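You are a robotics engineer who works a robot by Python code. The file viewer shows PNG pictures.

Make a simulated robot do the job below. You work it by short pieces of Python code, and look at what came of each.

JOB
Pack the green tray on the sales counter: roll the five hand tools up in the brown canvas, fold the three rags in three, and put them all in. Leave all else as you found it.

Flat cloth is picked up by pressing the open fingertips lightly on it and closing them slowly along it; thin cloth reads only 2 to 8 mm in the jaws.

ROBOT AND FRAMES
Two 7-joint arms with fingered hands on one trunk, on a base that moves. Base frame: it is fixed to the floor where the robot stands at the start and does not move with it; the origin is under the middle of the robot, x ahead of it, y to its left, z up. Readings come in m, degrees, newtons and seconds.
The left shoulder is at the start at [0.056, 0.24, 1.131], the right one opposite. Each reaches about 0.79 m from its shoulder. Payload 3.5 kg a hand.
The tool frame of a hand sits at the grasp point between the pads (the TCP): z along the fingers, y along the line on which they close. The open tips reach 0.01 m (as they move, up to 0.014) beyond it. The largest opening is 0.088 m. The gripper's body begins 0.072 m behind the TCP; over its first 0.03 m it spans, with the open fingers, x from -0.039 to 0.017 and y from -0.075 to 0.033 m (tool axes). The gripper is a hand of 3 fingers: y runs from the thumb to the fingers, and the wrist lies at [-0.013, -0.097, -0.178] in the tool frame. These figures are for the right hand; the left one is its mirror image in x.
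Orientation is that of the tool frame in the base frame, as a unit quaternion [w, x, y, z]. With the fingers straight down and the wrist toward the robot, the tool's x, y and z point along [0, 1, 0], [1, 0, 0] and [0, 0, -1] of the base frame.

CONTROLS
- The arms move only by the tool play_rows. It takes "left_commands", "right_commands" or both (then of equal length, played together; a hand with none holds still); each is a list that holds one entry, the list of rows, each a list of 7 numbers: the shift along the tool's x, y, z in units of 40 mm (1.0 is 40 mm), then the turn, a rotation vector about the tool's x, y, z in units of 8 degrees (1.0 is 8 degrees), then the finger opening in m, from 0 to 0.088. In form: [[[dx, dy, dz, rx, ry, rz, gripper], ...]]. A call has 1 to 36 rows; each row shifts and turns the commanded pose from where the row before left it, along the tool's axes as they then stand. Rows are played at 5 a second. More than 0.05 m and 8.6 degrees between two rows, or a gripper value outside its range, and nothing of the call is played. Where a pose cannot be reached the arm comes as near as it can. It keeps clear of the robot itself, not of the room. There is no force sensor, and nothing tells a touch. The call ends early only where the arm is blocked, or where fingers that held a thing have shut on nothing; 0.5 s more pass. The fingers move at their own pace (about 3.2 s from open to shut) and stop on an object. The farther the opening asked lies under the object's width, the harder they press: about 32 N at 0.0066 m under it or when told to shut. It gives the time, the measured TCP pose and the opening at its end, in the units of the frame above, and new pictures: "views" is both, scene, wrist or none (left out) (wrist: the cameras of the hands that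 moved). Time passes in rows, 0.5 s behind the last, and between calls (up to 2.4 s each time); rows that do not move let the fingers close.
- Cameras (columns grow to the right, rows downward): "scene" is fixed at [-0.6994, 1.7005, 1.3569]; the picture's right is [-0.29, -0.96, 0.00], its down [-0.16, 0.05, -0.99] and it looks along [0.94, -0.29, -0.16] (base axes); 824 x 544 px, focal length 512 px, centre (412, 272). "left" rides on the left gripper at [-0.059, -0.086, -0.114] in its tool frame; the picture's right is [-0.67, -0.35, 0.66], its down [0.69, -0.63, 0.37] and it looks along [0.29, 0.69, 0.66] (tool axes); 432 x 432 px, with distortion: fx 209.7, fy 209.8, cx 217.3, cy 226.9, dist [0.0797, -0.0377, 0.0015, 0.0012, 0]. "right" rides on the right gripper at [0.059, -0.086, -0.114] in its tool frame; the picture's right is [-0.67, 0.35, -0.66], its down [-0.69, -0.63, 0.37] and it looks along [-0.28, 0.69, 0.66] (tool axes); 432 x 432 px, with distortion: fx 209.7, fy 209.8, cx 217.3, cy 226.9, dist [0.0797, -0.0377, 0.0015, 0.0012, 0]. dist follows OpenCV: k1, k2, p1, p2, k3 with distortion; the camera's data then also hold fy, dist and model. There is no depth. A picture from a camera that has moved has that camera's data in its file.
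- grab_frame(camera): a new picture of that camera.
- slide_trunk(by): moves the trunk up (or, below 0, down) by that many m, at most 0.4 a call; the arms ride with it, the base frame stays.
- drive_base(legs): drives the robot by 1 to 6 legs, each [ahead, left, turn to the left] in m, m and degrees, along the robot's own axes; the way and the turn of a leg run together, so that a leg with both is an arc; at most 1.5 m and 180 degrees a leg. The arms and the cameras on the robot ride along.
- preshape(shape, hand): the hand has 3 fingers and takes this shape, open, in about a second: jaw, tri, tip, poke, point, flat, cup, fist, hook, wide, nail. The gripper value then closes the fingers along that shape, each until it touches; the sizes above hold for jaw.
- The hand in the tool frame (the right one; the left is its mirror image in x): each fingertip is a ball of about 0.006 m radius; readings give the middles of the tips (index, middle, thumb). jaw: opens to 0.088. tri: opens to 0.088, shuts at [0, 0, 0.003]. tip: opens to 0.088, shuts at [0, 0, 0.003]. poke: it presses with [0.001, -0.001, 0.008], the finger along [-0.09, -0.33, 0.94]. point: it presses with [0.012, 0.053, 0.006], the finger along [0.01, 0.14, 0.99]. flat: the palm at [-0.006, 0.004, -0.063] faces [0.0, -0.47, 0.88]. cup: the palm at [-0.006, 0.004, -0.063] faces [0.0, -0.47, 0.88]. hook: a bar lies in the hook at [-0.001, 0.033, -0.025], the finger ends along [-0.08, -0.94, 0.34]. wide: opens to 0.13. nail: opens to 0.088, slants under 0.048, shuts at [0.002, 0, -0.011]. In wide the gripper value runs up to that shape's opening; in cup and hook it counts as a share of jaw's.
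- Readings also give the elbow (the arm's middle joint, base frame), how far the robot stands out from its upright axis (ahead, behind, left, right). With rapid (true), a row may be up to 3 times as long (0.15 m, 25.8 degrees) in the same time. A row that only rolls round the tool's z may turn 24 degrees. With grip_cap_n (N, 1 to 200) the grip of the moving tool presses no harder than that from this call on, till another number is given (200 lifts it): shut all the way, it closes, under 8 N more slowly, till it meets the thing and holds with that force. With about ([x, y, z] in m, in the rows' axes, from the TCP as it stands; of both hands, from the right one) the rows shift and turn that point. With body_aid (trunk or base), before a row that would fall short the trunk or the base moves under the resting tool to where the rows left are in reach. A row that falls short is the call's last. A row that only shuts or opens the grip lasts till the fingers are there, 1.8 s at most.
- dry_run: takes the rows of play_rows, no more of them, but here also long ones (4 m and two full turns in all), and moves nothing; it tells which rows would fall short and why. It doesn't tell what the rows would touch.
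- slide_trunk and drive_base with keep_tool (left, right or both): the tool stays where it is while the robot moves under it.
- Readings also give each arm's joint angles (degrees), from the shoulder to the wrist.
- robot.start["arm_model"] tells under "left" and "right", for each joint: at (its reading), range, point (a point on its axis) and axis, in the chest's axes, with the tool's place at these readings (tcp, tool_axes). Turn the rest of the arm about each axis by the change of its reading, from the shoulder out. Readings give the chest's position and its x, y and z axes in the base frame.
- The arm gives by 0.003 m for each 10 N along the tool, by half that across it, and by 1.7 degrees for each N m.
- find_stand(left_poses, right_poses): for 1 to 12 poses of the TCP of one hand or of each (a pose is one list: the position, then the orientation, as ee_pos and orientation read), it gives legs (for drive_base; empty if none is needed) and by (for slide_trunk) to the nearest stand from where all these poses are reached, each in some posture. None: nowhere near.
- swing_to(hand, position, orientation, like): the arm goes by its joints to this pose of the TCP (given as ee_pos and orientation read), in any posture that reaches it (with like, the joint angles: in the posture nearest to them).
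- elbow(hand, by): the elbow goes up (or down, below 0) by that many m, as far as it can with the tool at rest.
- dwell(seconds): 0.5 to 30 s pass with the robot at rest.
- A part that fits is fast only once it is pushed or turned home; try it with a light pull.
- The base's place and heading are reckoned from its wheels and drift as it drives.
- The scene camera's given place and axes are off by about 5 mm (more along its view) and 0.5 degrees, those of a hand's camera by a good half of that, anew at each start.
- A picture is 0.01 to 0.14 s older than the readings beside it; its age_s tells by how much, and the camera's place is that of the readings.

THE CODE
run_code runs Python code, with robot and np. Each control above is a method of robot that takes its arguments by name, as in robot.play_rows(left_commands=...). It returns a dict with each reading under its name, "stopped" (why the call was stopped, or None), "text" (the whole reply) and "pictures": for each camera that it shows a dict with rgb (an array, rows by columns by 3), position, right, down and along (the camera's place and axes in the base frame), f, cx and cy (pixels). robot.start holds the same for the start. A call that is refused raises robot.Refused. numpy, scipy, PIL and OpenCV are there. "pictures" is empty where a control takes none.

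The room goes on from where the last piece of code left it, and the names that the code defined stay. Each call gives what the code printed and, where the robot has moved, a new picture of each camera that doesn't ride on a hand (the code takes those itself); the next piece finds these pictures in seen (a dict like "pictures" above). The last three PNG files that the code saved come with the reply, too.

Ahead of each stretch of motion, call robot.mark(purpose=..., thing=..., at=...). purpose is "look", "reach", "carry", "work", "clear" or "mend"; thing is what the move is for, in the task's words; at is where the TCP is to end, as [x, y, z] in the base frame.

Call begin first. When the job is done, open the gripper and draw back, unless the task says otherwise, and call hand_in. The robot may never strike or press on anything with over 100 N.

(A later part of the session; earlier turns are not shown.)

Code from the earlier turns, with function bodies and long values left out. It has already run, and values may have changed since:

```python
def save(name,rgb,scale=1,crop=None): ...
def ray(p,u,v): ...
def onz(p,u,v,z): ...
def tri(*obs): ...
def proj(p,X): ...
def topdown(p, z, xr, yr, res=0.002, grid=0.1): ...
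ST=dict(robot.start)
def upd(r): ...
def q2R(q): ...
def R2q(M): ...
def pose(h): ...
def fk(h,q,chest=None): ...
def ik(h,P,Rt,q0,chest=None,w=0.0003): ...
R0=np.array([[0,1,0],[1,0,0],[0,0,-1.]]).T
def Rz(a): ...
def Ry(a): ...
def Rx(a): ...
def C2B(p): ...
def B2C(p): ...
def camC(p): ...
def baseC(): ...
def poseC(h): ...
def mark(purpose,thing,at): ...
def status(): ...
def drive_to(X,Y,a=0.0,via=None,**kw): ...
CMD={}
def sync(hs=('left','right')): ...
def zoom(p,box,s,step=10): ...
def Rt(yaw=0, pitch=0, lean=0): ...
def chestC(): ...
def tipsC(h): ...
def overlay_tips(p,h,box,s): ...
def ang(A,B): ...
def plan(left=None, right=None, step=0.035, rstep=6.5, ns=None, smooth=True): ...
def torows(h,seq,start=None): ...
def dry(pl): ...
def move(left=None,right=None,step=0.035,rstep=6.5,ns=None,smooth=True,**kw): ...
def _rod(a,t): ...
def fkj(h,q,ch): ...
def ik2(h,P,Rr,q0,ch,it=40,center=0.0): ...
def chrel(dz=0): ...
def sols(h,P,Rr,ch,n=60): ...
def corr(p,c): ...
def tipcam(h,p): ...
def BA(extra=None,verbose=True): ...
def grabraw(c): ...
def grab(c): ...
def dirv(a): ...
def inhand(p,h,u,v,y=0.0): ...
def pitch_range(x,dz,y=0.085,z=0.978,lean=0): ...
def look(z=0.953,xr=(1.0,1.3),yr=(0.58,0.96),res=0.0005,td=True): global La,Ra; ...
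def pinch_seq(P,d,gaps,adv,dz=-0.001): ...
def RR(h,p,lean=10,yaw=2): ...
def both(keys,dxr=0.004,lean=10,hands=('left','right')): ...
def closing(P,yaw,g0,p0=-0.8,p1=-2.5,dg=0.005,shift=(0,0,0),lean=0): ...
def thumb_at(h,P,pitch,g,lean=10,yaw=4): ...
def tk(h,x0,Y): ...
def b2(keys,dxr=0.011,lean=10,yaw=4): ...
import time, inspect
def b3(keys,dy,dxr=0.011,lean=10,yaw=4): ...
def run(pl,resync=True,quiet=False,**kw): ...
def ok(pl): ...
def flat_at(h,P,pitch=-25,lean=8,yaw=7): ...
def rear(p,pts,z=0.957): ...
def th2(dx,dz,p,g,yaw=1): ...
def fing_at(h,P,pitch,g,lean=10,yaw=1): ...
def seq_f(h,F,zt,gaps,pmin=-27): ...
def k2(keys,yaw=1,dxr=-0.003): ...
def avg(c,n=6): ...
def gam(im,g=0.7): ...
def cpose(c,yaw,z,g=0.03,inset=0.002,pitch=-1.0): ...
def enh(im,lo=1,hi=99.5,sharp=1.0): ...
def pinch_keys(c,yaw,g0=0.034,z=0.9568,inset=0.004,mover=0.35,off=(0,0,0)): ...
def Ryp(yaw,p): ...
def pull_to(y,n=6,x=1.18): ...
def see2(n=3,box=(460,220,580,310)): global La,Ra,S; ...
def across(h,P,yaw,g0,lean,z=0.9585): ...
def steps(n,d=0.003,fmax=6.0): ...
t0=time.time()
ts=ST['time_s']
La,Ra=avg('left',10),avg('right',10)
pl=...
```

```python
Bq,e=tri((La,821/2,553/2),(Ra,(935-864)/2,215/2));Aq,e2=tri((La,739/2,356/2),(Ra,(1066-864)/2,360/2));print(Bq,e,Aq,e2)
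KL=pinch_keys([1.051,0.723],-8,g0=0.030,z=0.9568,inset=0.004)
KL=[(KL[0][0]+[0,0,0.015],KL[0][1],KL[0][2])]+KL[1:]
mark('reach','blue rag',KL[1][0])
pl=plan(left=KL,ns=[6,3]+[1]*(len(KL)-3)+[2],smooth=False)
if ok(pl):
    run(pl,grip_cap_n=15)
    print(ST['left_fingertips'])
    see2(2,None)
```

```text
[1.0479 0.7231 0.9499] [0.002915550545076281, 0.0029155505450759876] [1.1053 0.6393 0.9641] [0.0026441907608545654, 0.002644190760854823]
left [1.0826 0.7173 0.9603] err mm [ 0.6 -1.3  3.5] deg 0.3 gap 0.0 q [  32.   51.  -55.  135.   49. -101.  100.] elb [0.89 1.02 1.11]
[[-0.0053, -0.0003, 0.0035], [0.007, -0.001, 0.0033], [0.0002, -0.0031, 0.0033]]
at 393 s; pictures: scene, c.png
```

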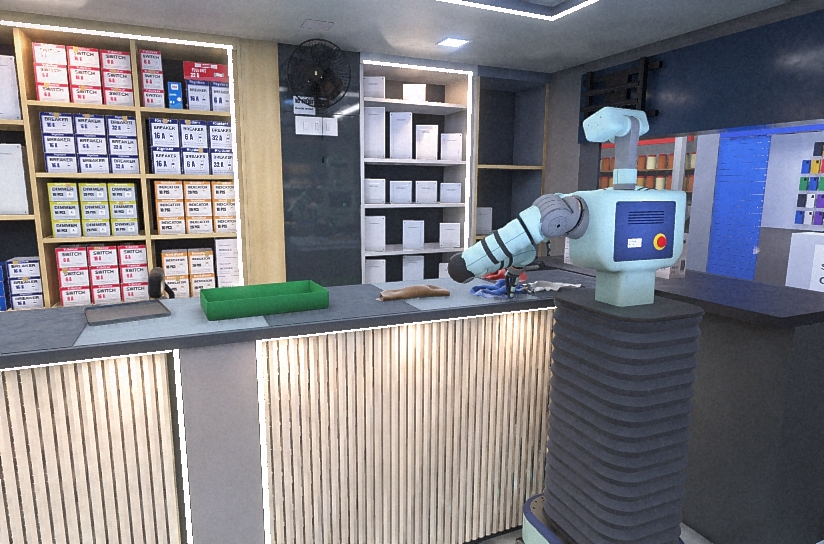

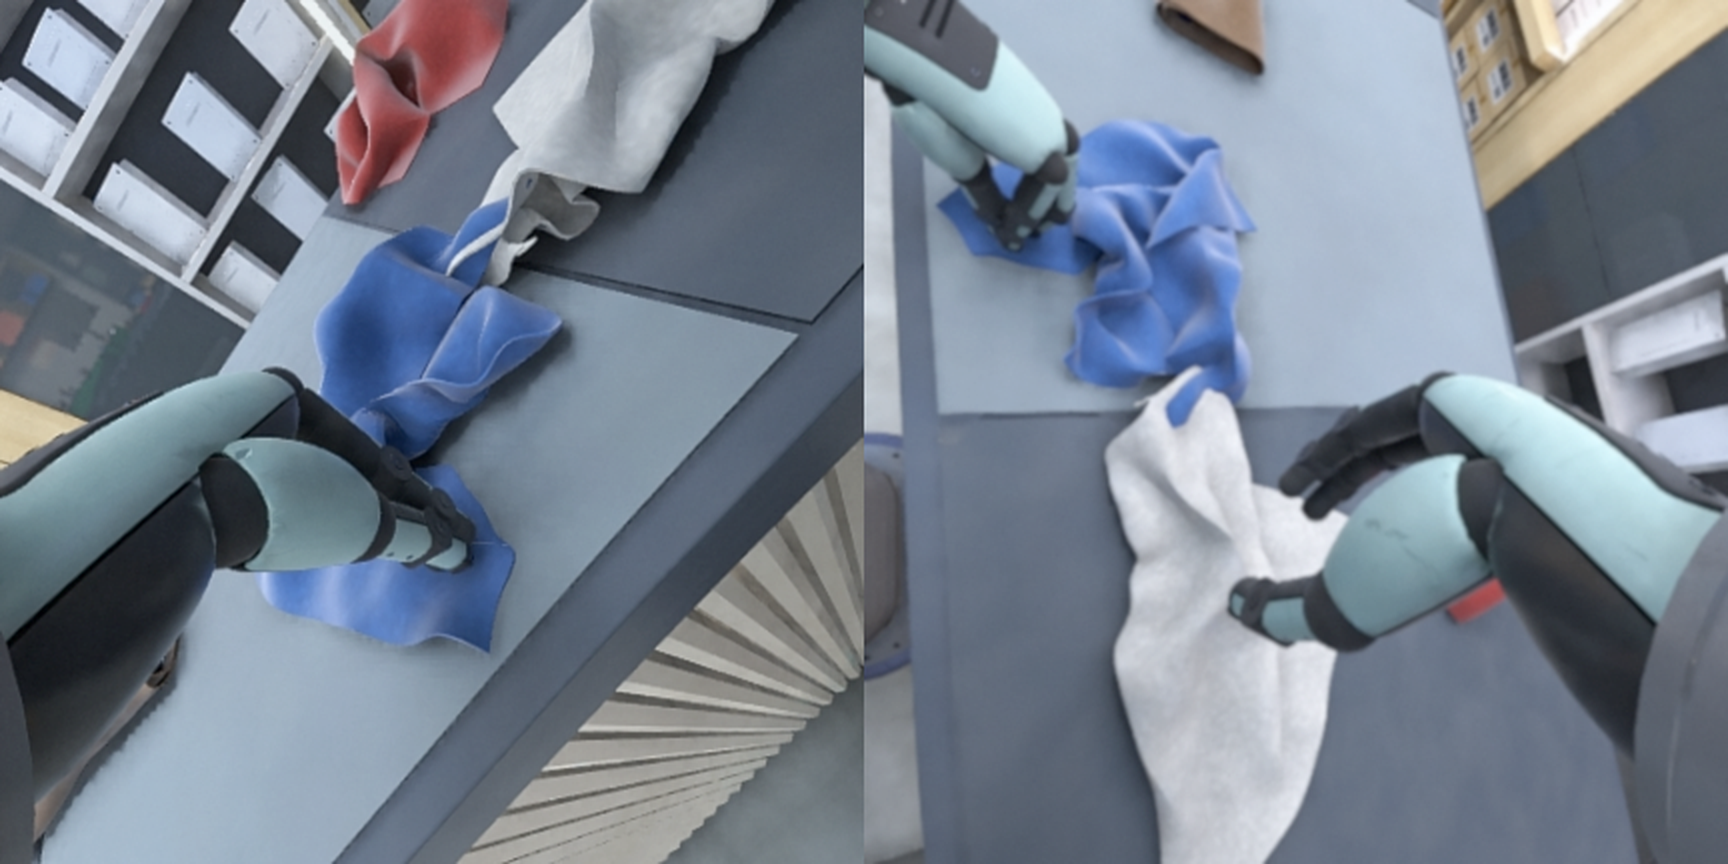

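```python
c=onz(La,490/2,652/2,0.952);print(c)
def pk(c,yaw,g0=0.042,z=0.9565,inset=0.003,mover=0.3,dz=0.002,dg=0.004,lean=0,above=0.015):
    # corner pinch: thumb on the tip, thumb kept dz lower than the fingers
    d=dirv(yaw);P=np.array([c[0],c[1],0])+(inset+g0/2+0.006)*d;P[2]=z
    def Rg(g): return Rz(yaw)@Ry(-np.degrees(np.arcsin(dz/(g+0.012)))-0.8)@Rx(lean)@R0
    gs=list(np.arange(g0-dg,0.0125,-dg))
    return [(P+[0,0,above],Rg(g0),g0),(P,Rg(g0),g0)]+[(P+d*mover*(g0-g),Rg(g),float(g)) for g in gs]+[(None,None,0.0)]
KL=pk(c,-5,g0=0.042)
KL=[(CMD['left'][0]+[0,0,0.014],None,0.042)]+KL
pl=plan(left=KL[:3],ns=[2,4,2],smooth=False)
if ok(pl):
    run(pl,grip_cap_n=20)
    print(tipsC('left'),ST['left_fingertips'])
    run(plan(left=KL[3:],ns=[1]*(len(KL)-4)+[2],smooth=False))
    print(tipsC('left'),ST['left_fingertips'])
    see2(2,None)
```

```text
[1.0458 0.7287 0.952 ]
left [1.0748 0.7246 0.961 ] err mm [-0.8 -1.4  4.5] deg 0.5 gap 0.0417 q [  30.   52.  -54.  137.   48. -104.  103.] elb [0.89 1.02 1.1 ]
[[1.1015 0.7179 0.9591]
 [1.1028 0.7305 0.9589]
 [1.0483 0.7277 0.9583]] [[-0.0042, 0.0271, 0.0032], [0.0084, 0.0272, 0.0033], [0.0006, -0.0268, 0.0014]]
left [1.0834 0.7235 0.9585] err mm [-0.6 -1.8  2. ] deg 0.4 gap 0.0117 q [  30.   51.  -55.  136.   43. -102.  102.] elb [0.88 1.02 1.1 ]
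[[1.0922 0.7185 0.9575]
 [1.0921 0.7318 0.9594]
 [1.0797 0.724  0.9584]] [[-0.0042, 0.009, 0.0019], [0.0091, 0.008, -0.0002], [0.0002, -0.0038, -0.0003]]
at 398 s; pictures: scene, c.png
```

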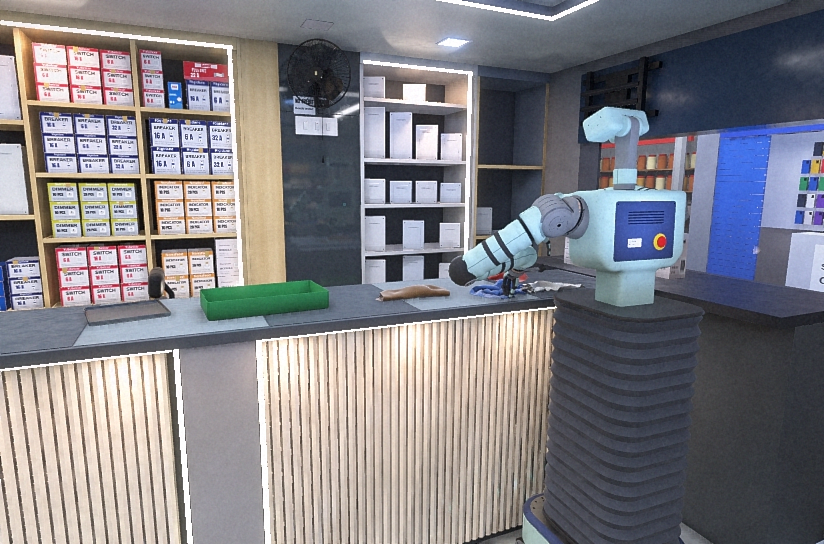

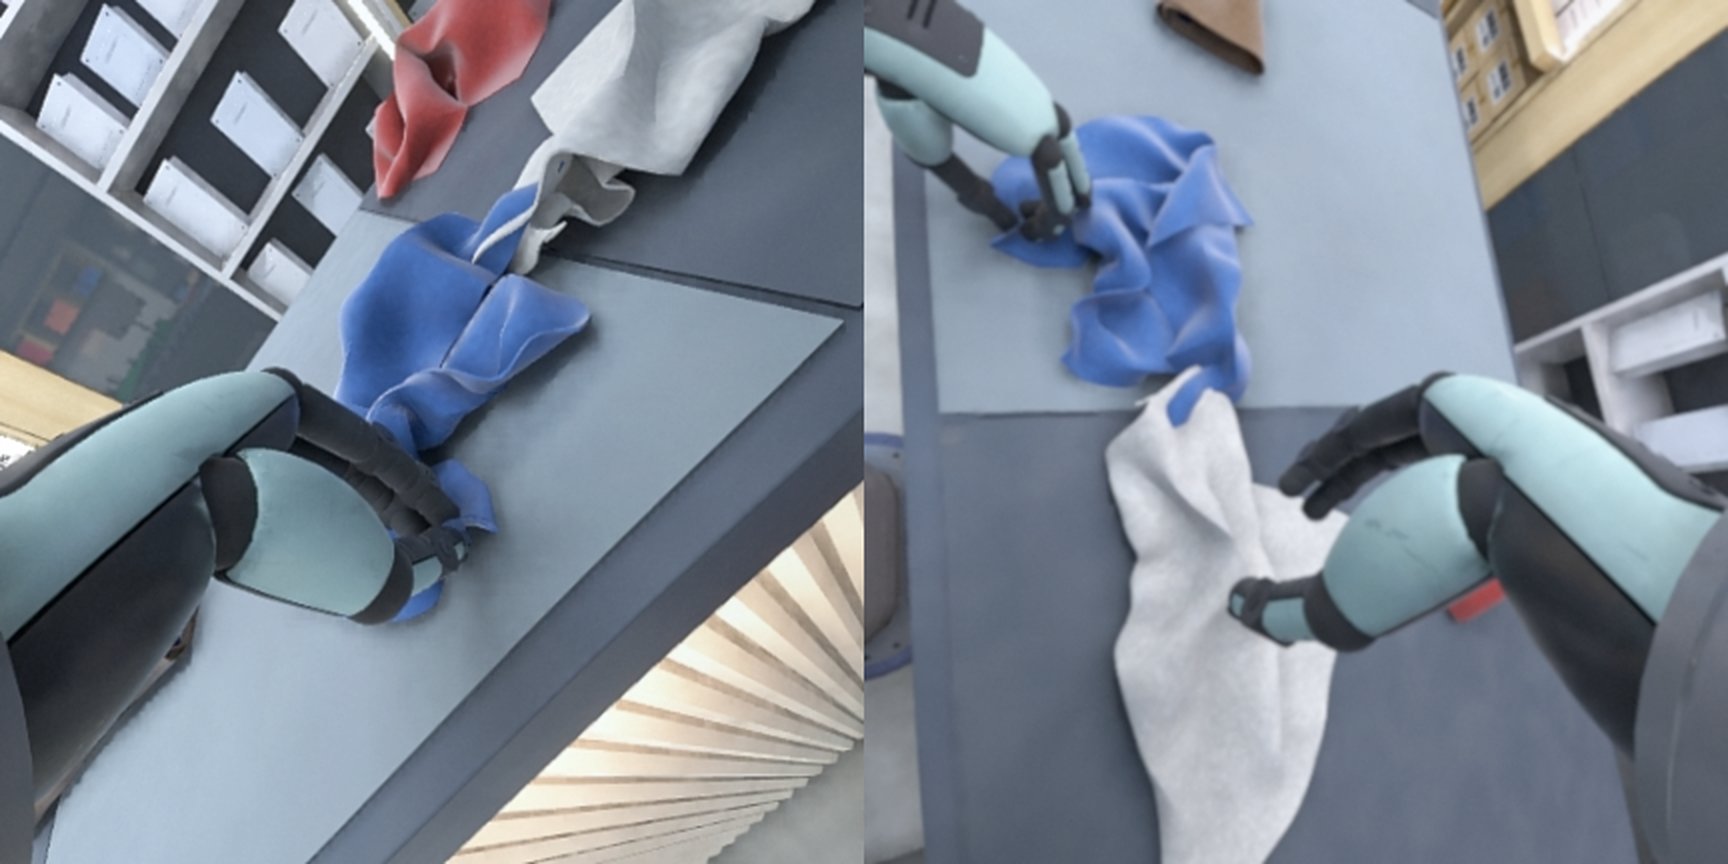

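```python
mark('work','blue rag',[1.13,0.84,1.05])
pl=plan(left=[([1.088,0.735,0.99],None,None),([1.13,0.84,1.05],Ryp(-30,5),None)],right=[None,([1.135,0.635,1.035],Ryp(45,0),0.04)],ns=[2,6])
if ok(pl):
    run(pl)
    see2(4,None)
    save('b.png',np.hstack([gam(topdown(p,0.96,(1.02,1.30),(0.54,0.88),0.0004,0.05)) for p in(La,Ra)]))
```

```text
left [1.1297 0.8401 1.0485] err mm [-0.3  0.1 -1.5] deg 0.2 gap 0.0057 q [ 37.  79. -37. 124.  90. -71.  43.] elb [0.86 1.09 1.24]
right [1.1351 0.6363 1.0342] err mm [ 0.1  1.3 -0.8] deg 0.2 gap 0.0393 q [ 83.  34. -82. 109.  70. -68.  77.] elb [1.06 0.27 1.26]
at 401 s; pictures: scene, c.png, b.png
```

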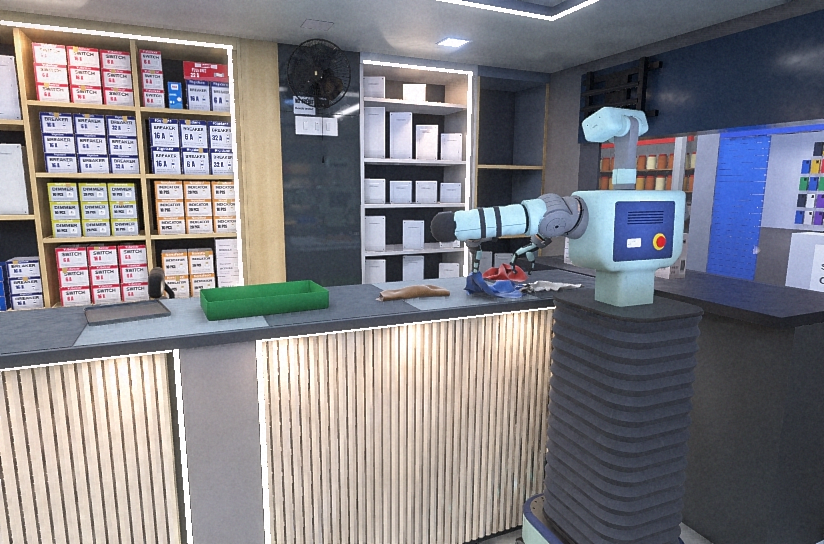

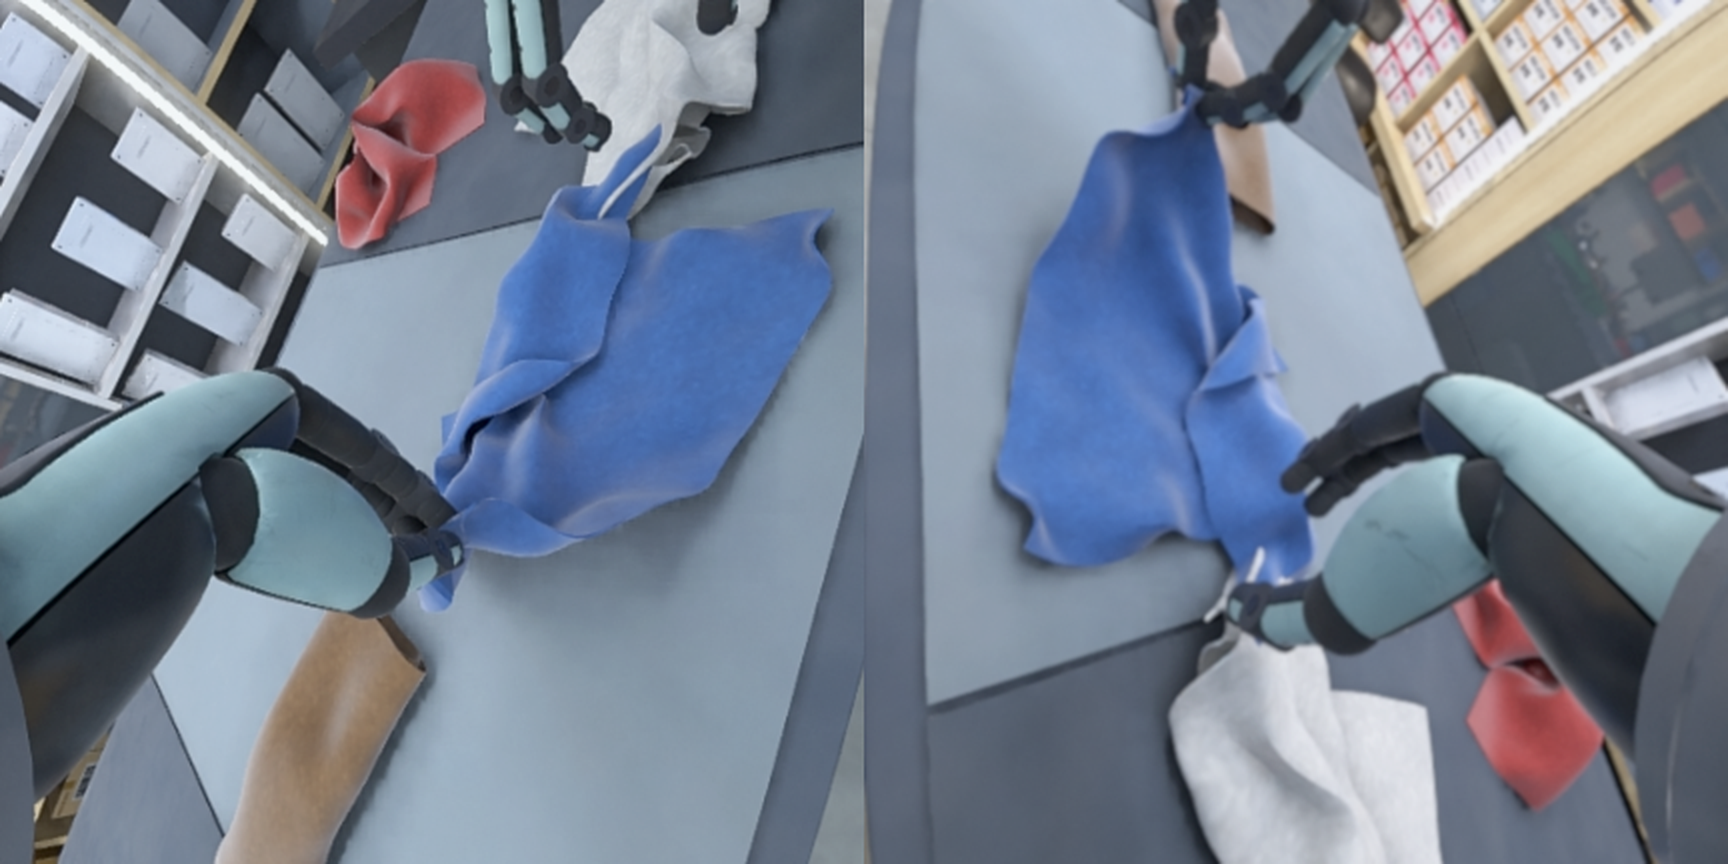

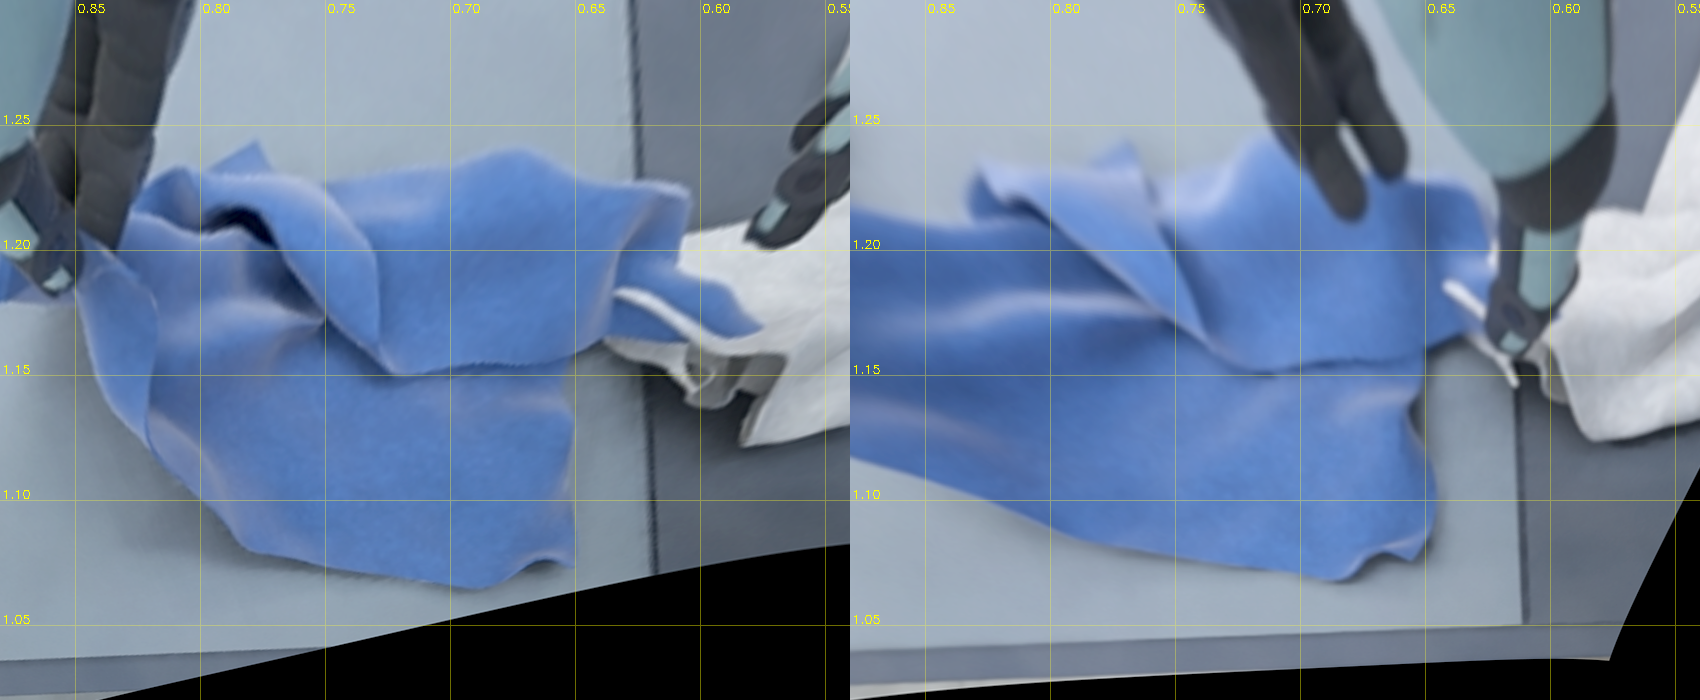

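```python
KR=pk([1.075,0.653],45,g0=0.042,inset=0.001,above=0.025)
mark('reach','blue rag',KR[1][0])
pl=plan(right=KR,ns=[3,2]+[1]*(len(KR)-3)+[2],smooth=False)
if ok(pl):
    run(pl,grip_cap_n=20)
    print(ST['right_fingertips'])
    see2(2,None)
```

```text
right [1.1005 0.6803 0.9584] err mm [-0.3  1.5  1.9] deg 0.5 gap 0.0105 q [ 72.  23. -86. 106.  48. -69.  87.] elb [1.04 0.31 1.19]
[[0.0027, 0.0092, 0.0022], [-0.0083, 0.0098, 0.0016], [0.0004, -0.0035, 0.0004]]
at 404 s; pictures: scene, c.png
```

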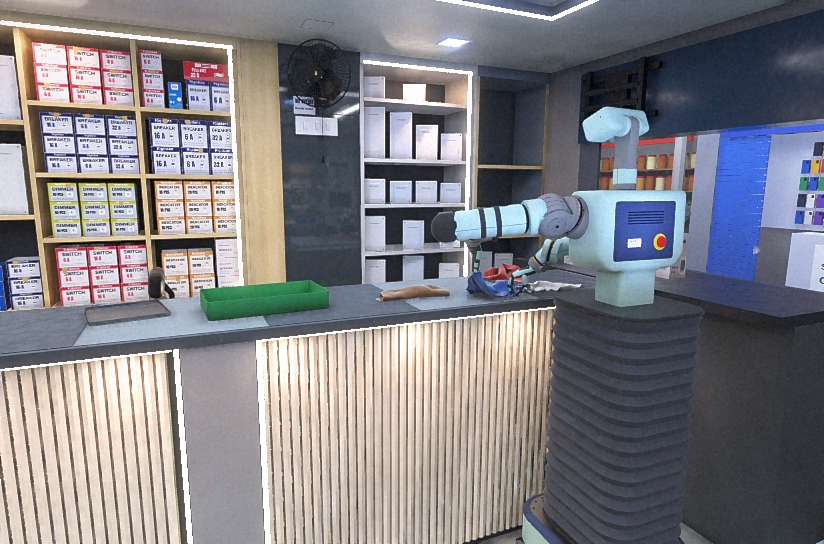

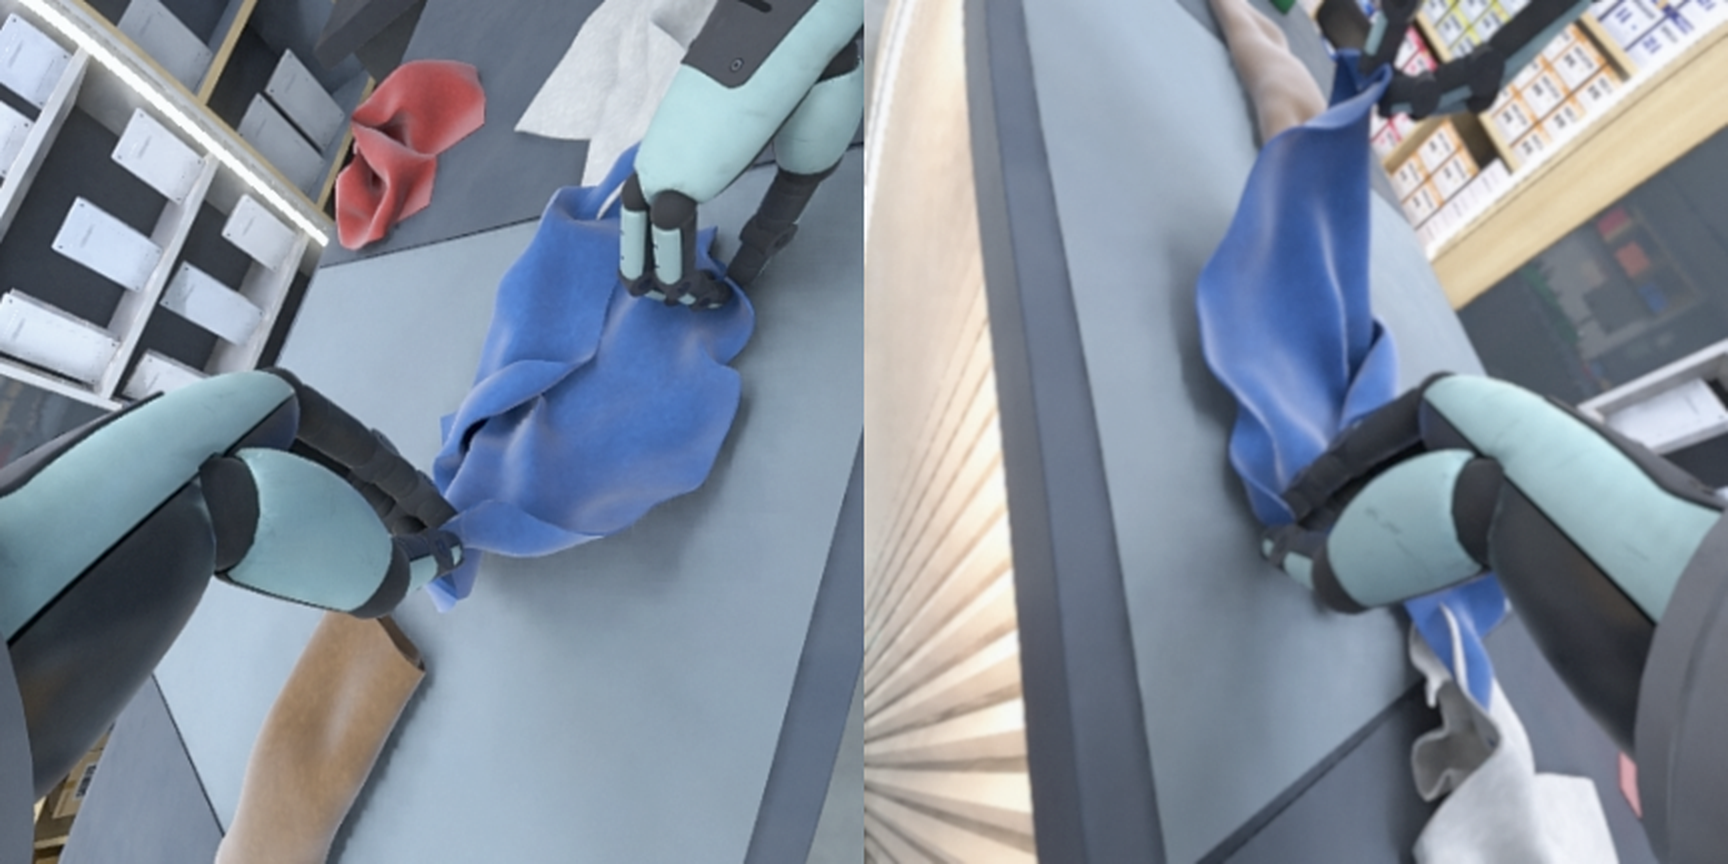

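```python
mark('work','blue rag',[1.12,0.79,1.23])
pl=plan(left=[([1.125,0.83,1.09],None,None),([1.12,0.79,1.225],Ryp(-40,5),None)],right=[([1.108,0.65,1.04],None,None),([1.12,0.583,1.225],Ryp(40,5),None)],ns=[4,8])
if ok(pl):
    run(pl)
    see2(3,(450,190,570,310))
```

```text
left [1.1201 0.7885 1.2242] err mm [ 0.1 -1.5 -0.8] deg 0.4 gap 0.0057 q [ 68.  80. -37. 121. 124. -92.  46.] elb [0.9  1.07 1.32]
right [1.119  0.5827 1.2242] err mm [-1.  -0.3 -0.8] deg 0.3 gap 0.0057 q [104.  49. -71. 113. 110. -83.  76.] elb [1.02 0.24 1.4 ]
at 408 s; pictures: scene, c.png, a.png
```

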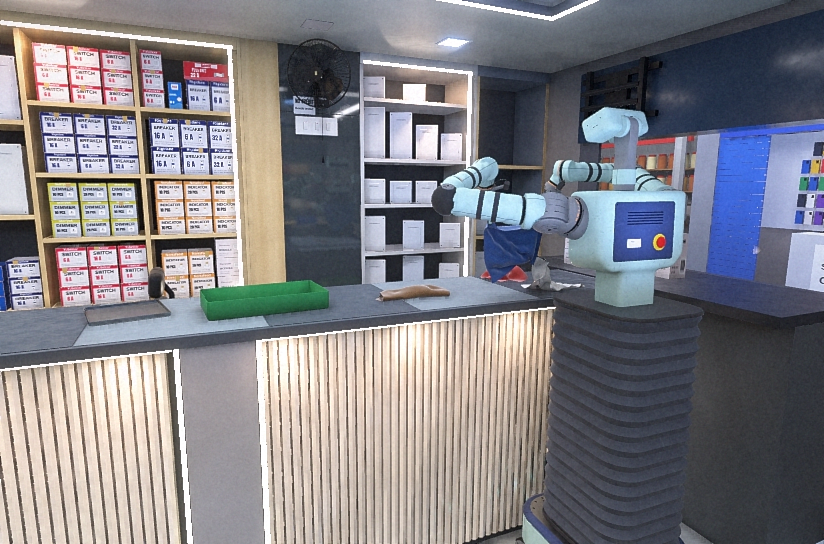

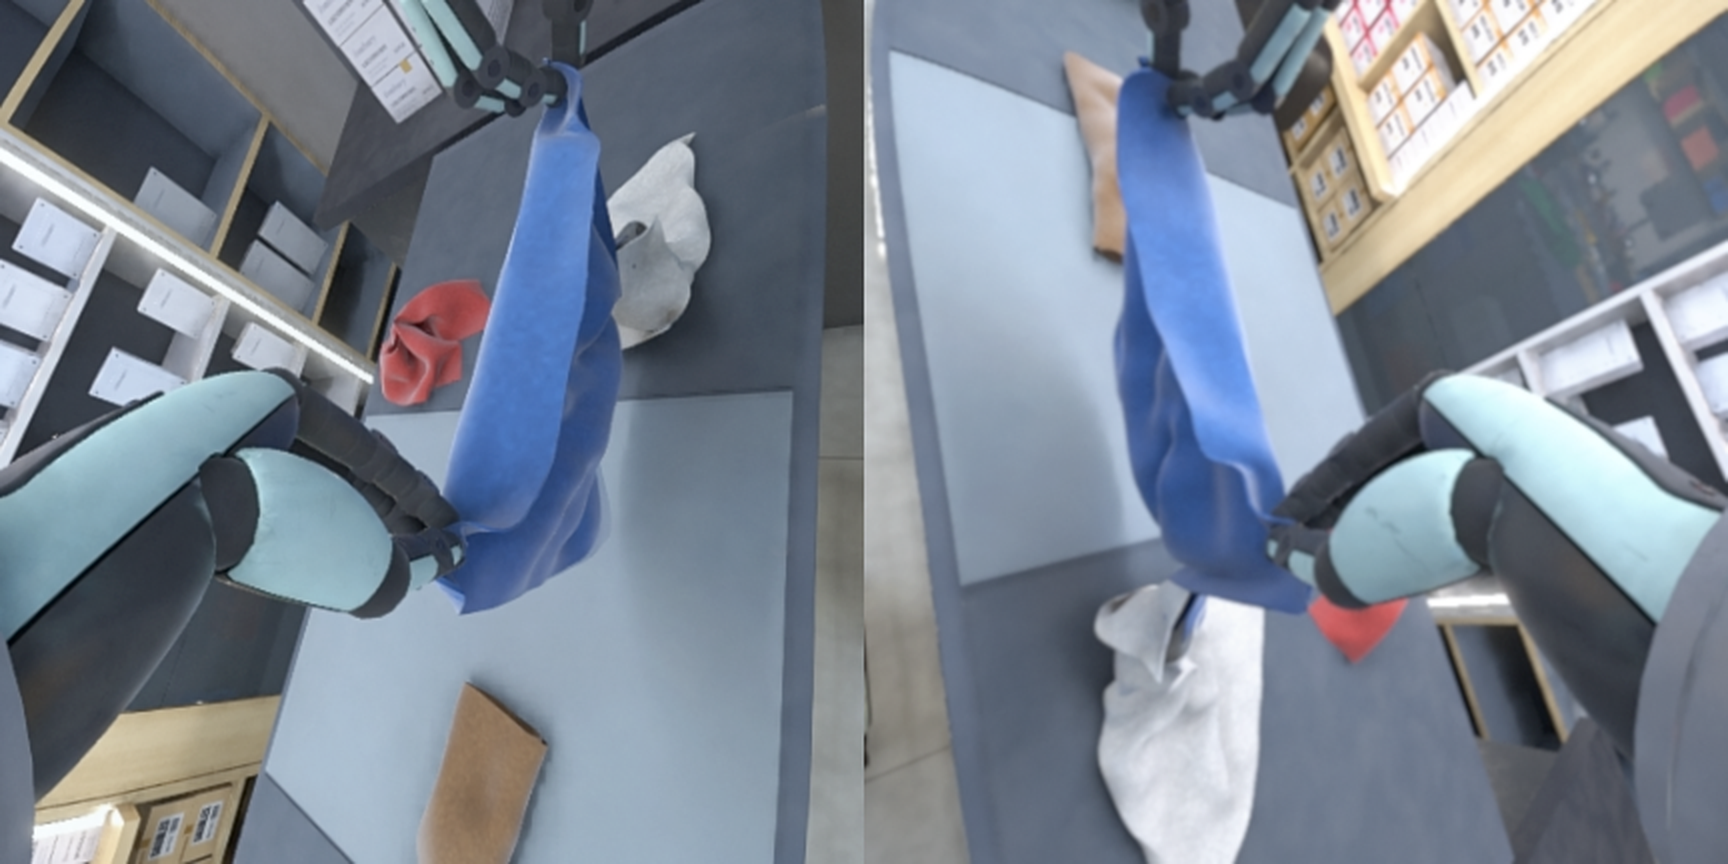

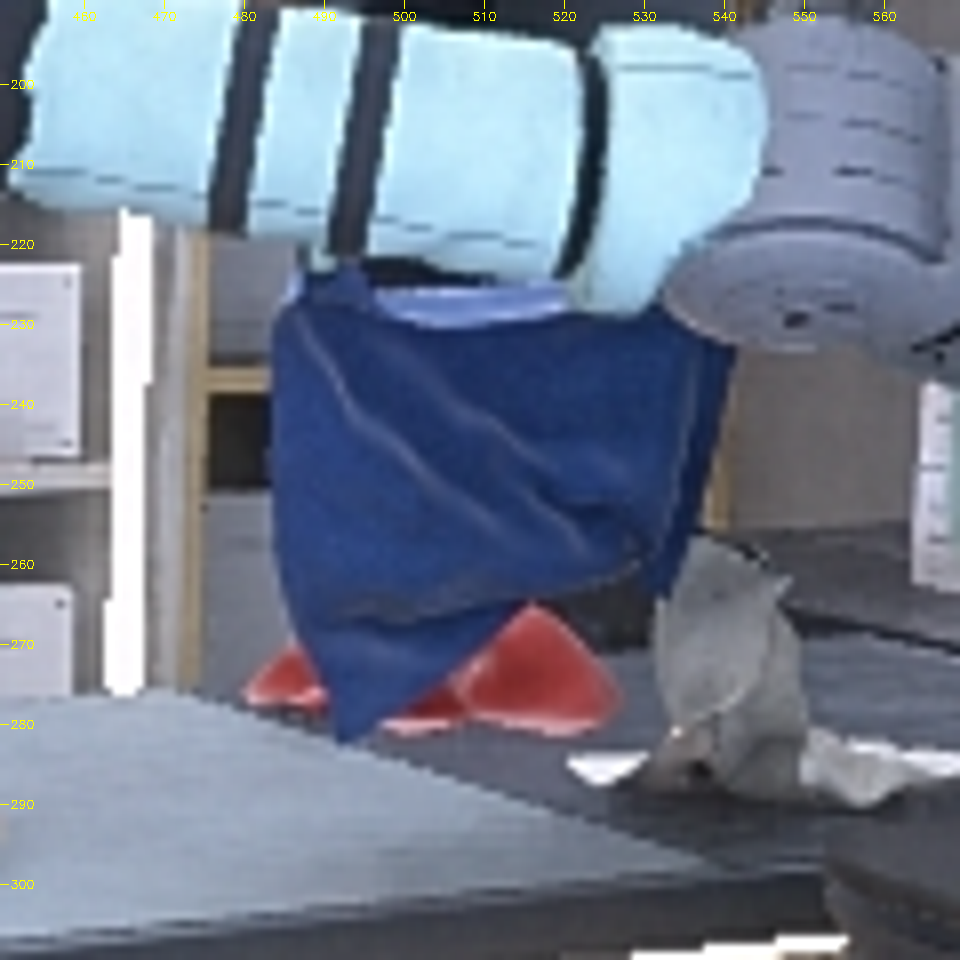

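```python
def hh(x,z,yl=0.79,yr=0.583,p=5,yw=40,g=None): return (([x,yl,z],Ryp(-yw,p),g),([x,yr,z],Ryp(yw,p),g))
def H(ks,ns,**kw):
    pl=plan(left=[k[0] for k in ks],right=[k[1] for k in ks],ns=ns)
    if ok(pl): return run(pl,**kw)
mark('work','blue rag',[1.10,0.80,1.0])
H([hh(1.31,1.225,0.80,0.592),hh(1.27,1.15,0.81,0.602),hh(1.13,1.02,0.82,0.612),hh(1.095,1.0,0.825,0.617)],[8,4,8,2])
see2(4,None)
save('b.png',np.hstack([gam(topdown(p,0.96,(1.05,1.40),(0.45,0.90),0.00055,0.05)) for p in(La,Ra)]))
```

```text
left [1.0948 0.8248 0.9995] err mm [-0.2 -0.2 -0.5] deg 0.2 gap 0.0057 q [ 26.  76. -35. 127.  85. -66.  31.] elb [0.84 1.09 1.2 ]
right [1.0952 0.6175 0.9988] err mm [ 0.2  0.5 -1.2] deg 0.2 gap 0.0057 q [ 80.  33. -85. 114.  69. -76.  90.] elb [1.05 0.27 1.25]
at 414 s; pictures: scene, c.png, b.png
```

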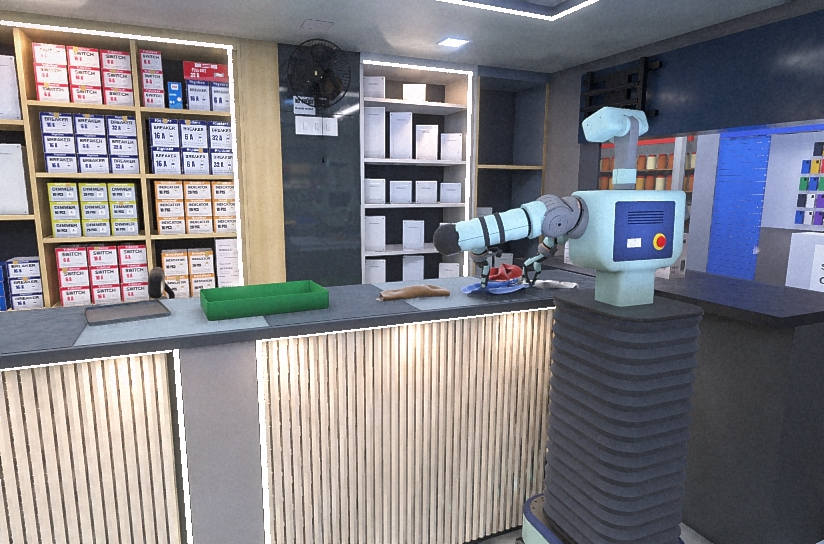

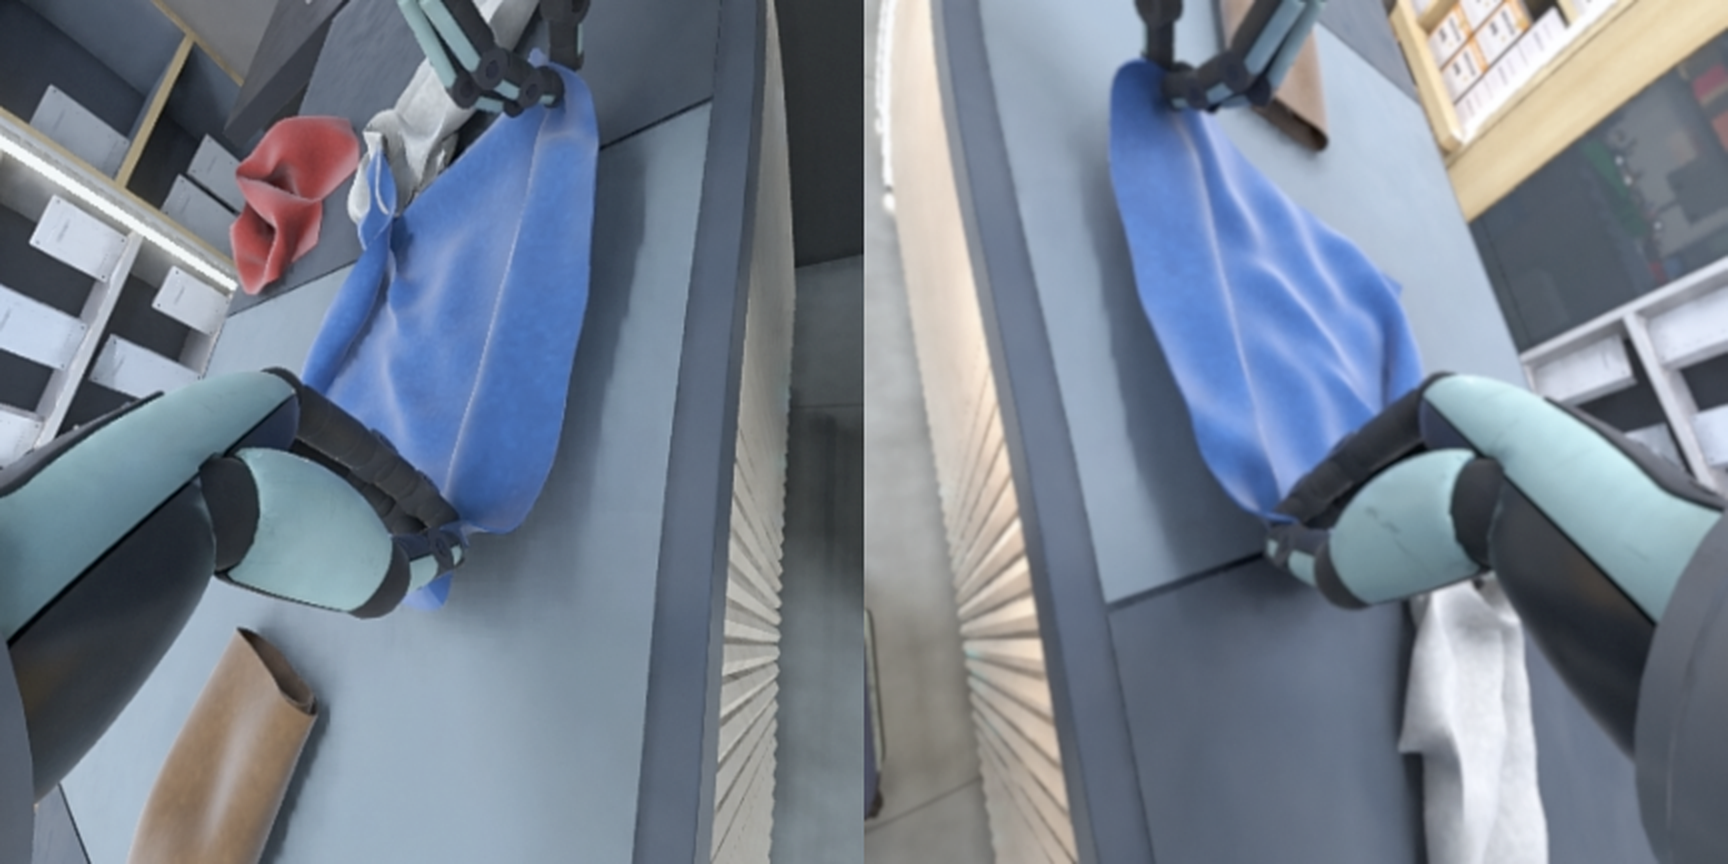

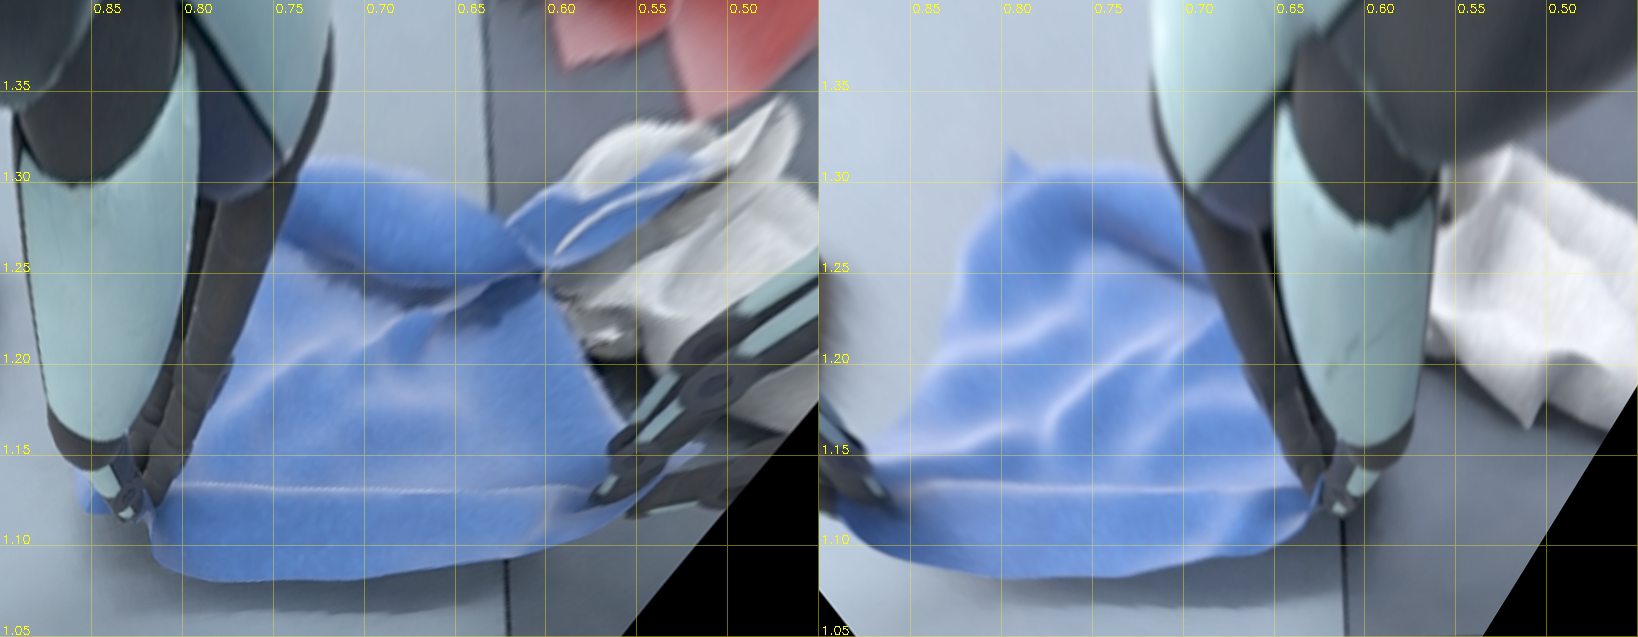

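```python
La=avg('left',10);Lk=La
mark('clear','blue rag',[1.22,0.78,1.08])
H([hh(1.092,0.966,0.825,0.617,p=0),hh(1.088,0.966,0.828,0.614,p=0,g=0.035),hh(1.10,1.0,0.83,0.612,p=0,g=0.035)],[2,2,2])
pl=plan(left=[([1.25,0.76,1.075],RR('left',20,5,-50),0.04)],right=[([1.235,0.53,1.075],RR('right',20,5,50),0.04)],ns=[7])
if ok(pl): run(pl)
see2(10,None)
save('b.png',np.hstack([gam(topdown(p,0.96,(1.05,1.40),(0.45,0.90),0.00055,0.05)) for p in(La,Ra)]))
save('a.png',enh(zoom(Lk,(140,50,250,200),8),sharp=0.6))
```

```text
left [1.1    0.8291 0.9993] err mm [-0.  -0.9 -0.7] deg 0.2 gap 0.0348 q [ 22.  77. -32. 127.  82. -58.  26.] elb [0.82 1.1  1.21]
right [1.1004 0.6126 0.9991] err mm [ 0.4  0.6 -0.9] deg 0.3 gap 0.0357 q [ 77.  35. -84. 117.  61. -75.  91.] elb [1.05 0.26 1.23]
left [1.2515 0.7591 1.074 ] err mm [ 1.5 -0.9 -1. ] deg 0.4 gap 0.0387 q [ 70.  48. -52.  78. 116. -99.  22.] elb [1.01 0.96 1.24]
right [1.2359 0.5296 1.0733] err mm [ 0.9 -0.4 -1.7] deg 0.3 gap 0.039 q [ 88.  38. -78.  77. 118. -79.  32.] elb [1.05 0.26 1.3 ]
at 418 s; pictures: scene, c.png, b.png, a.png
```

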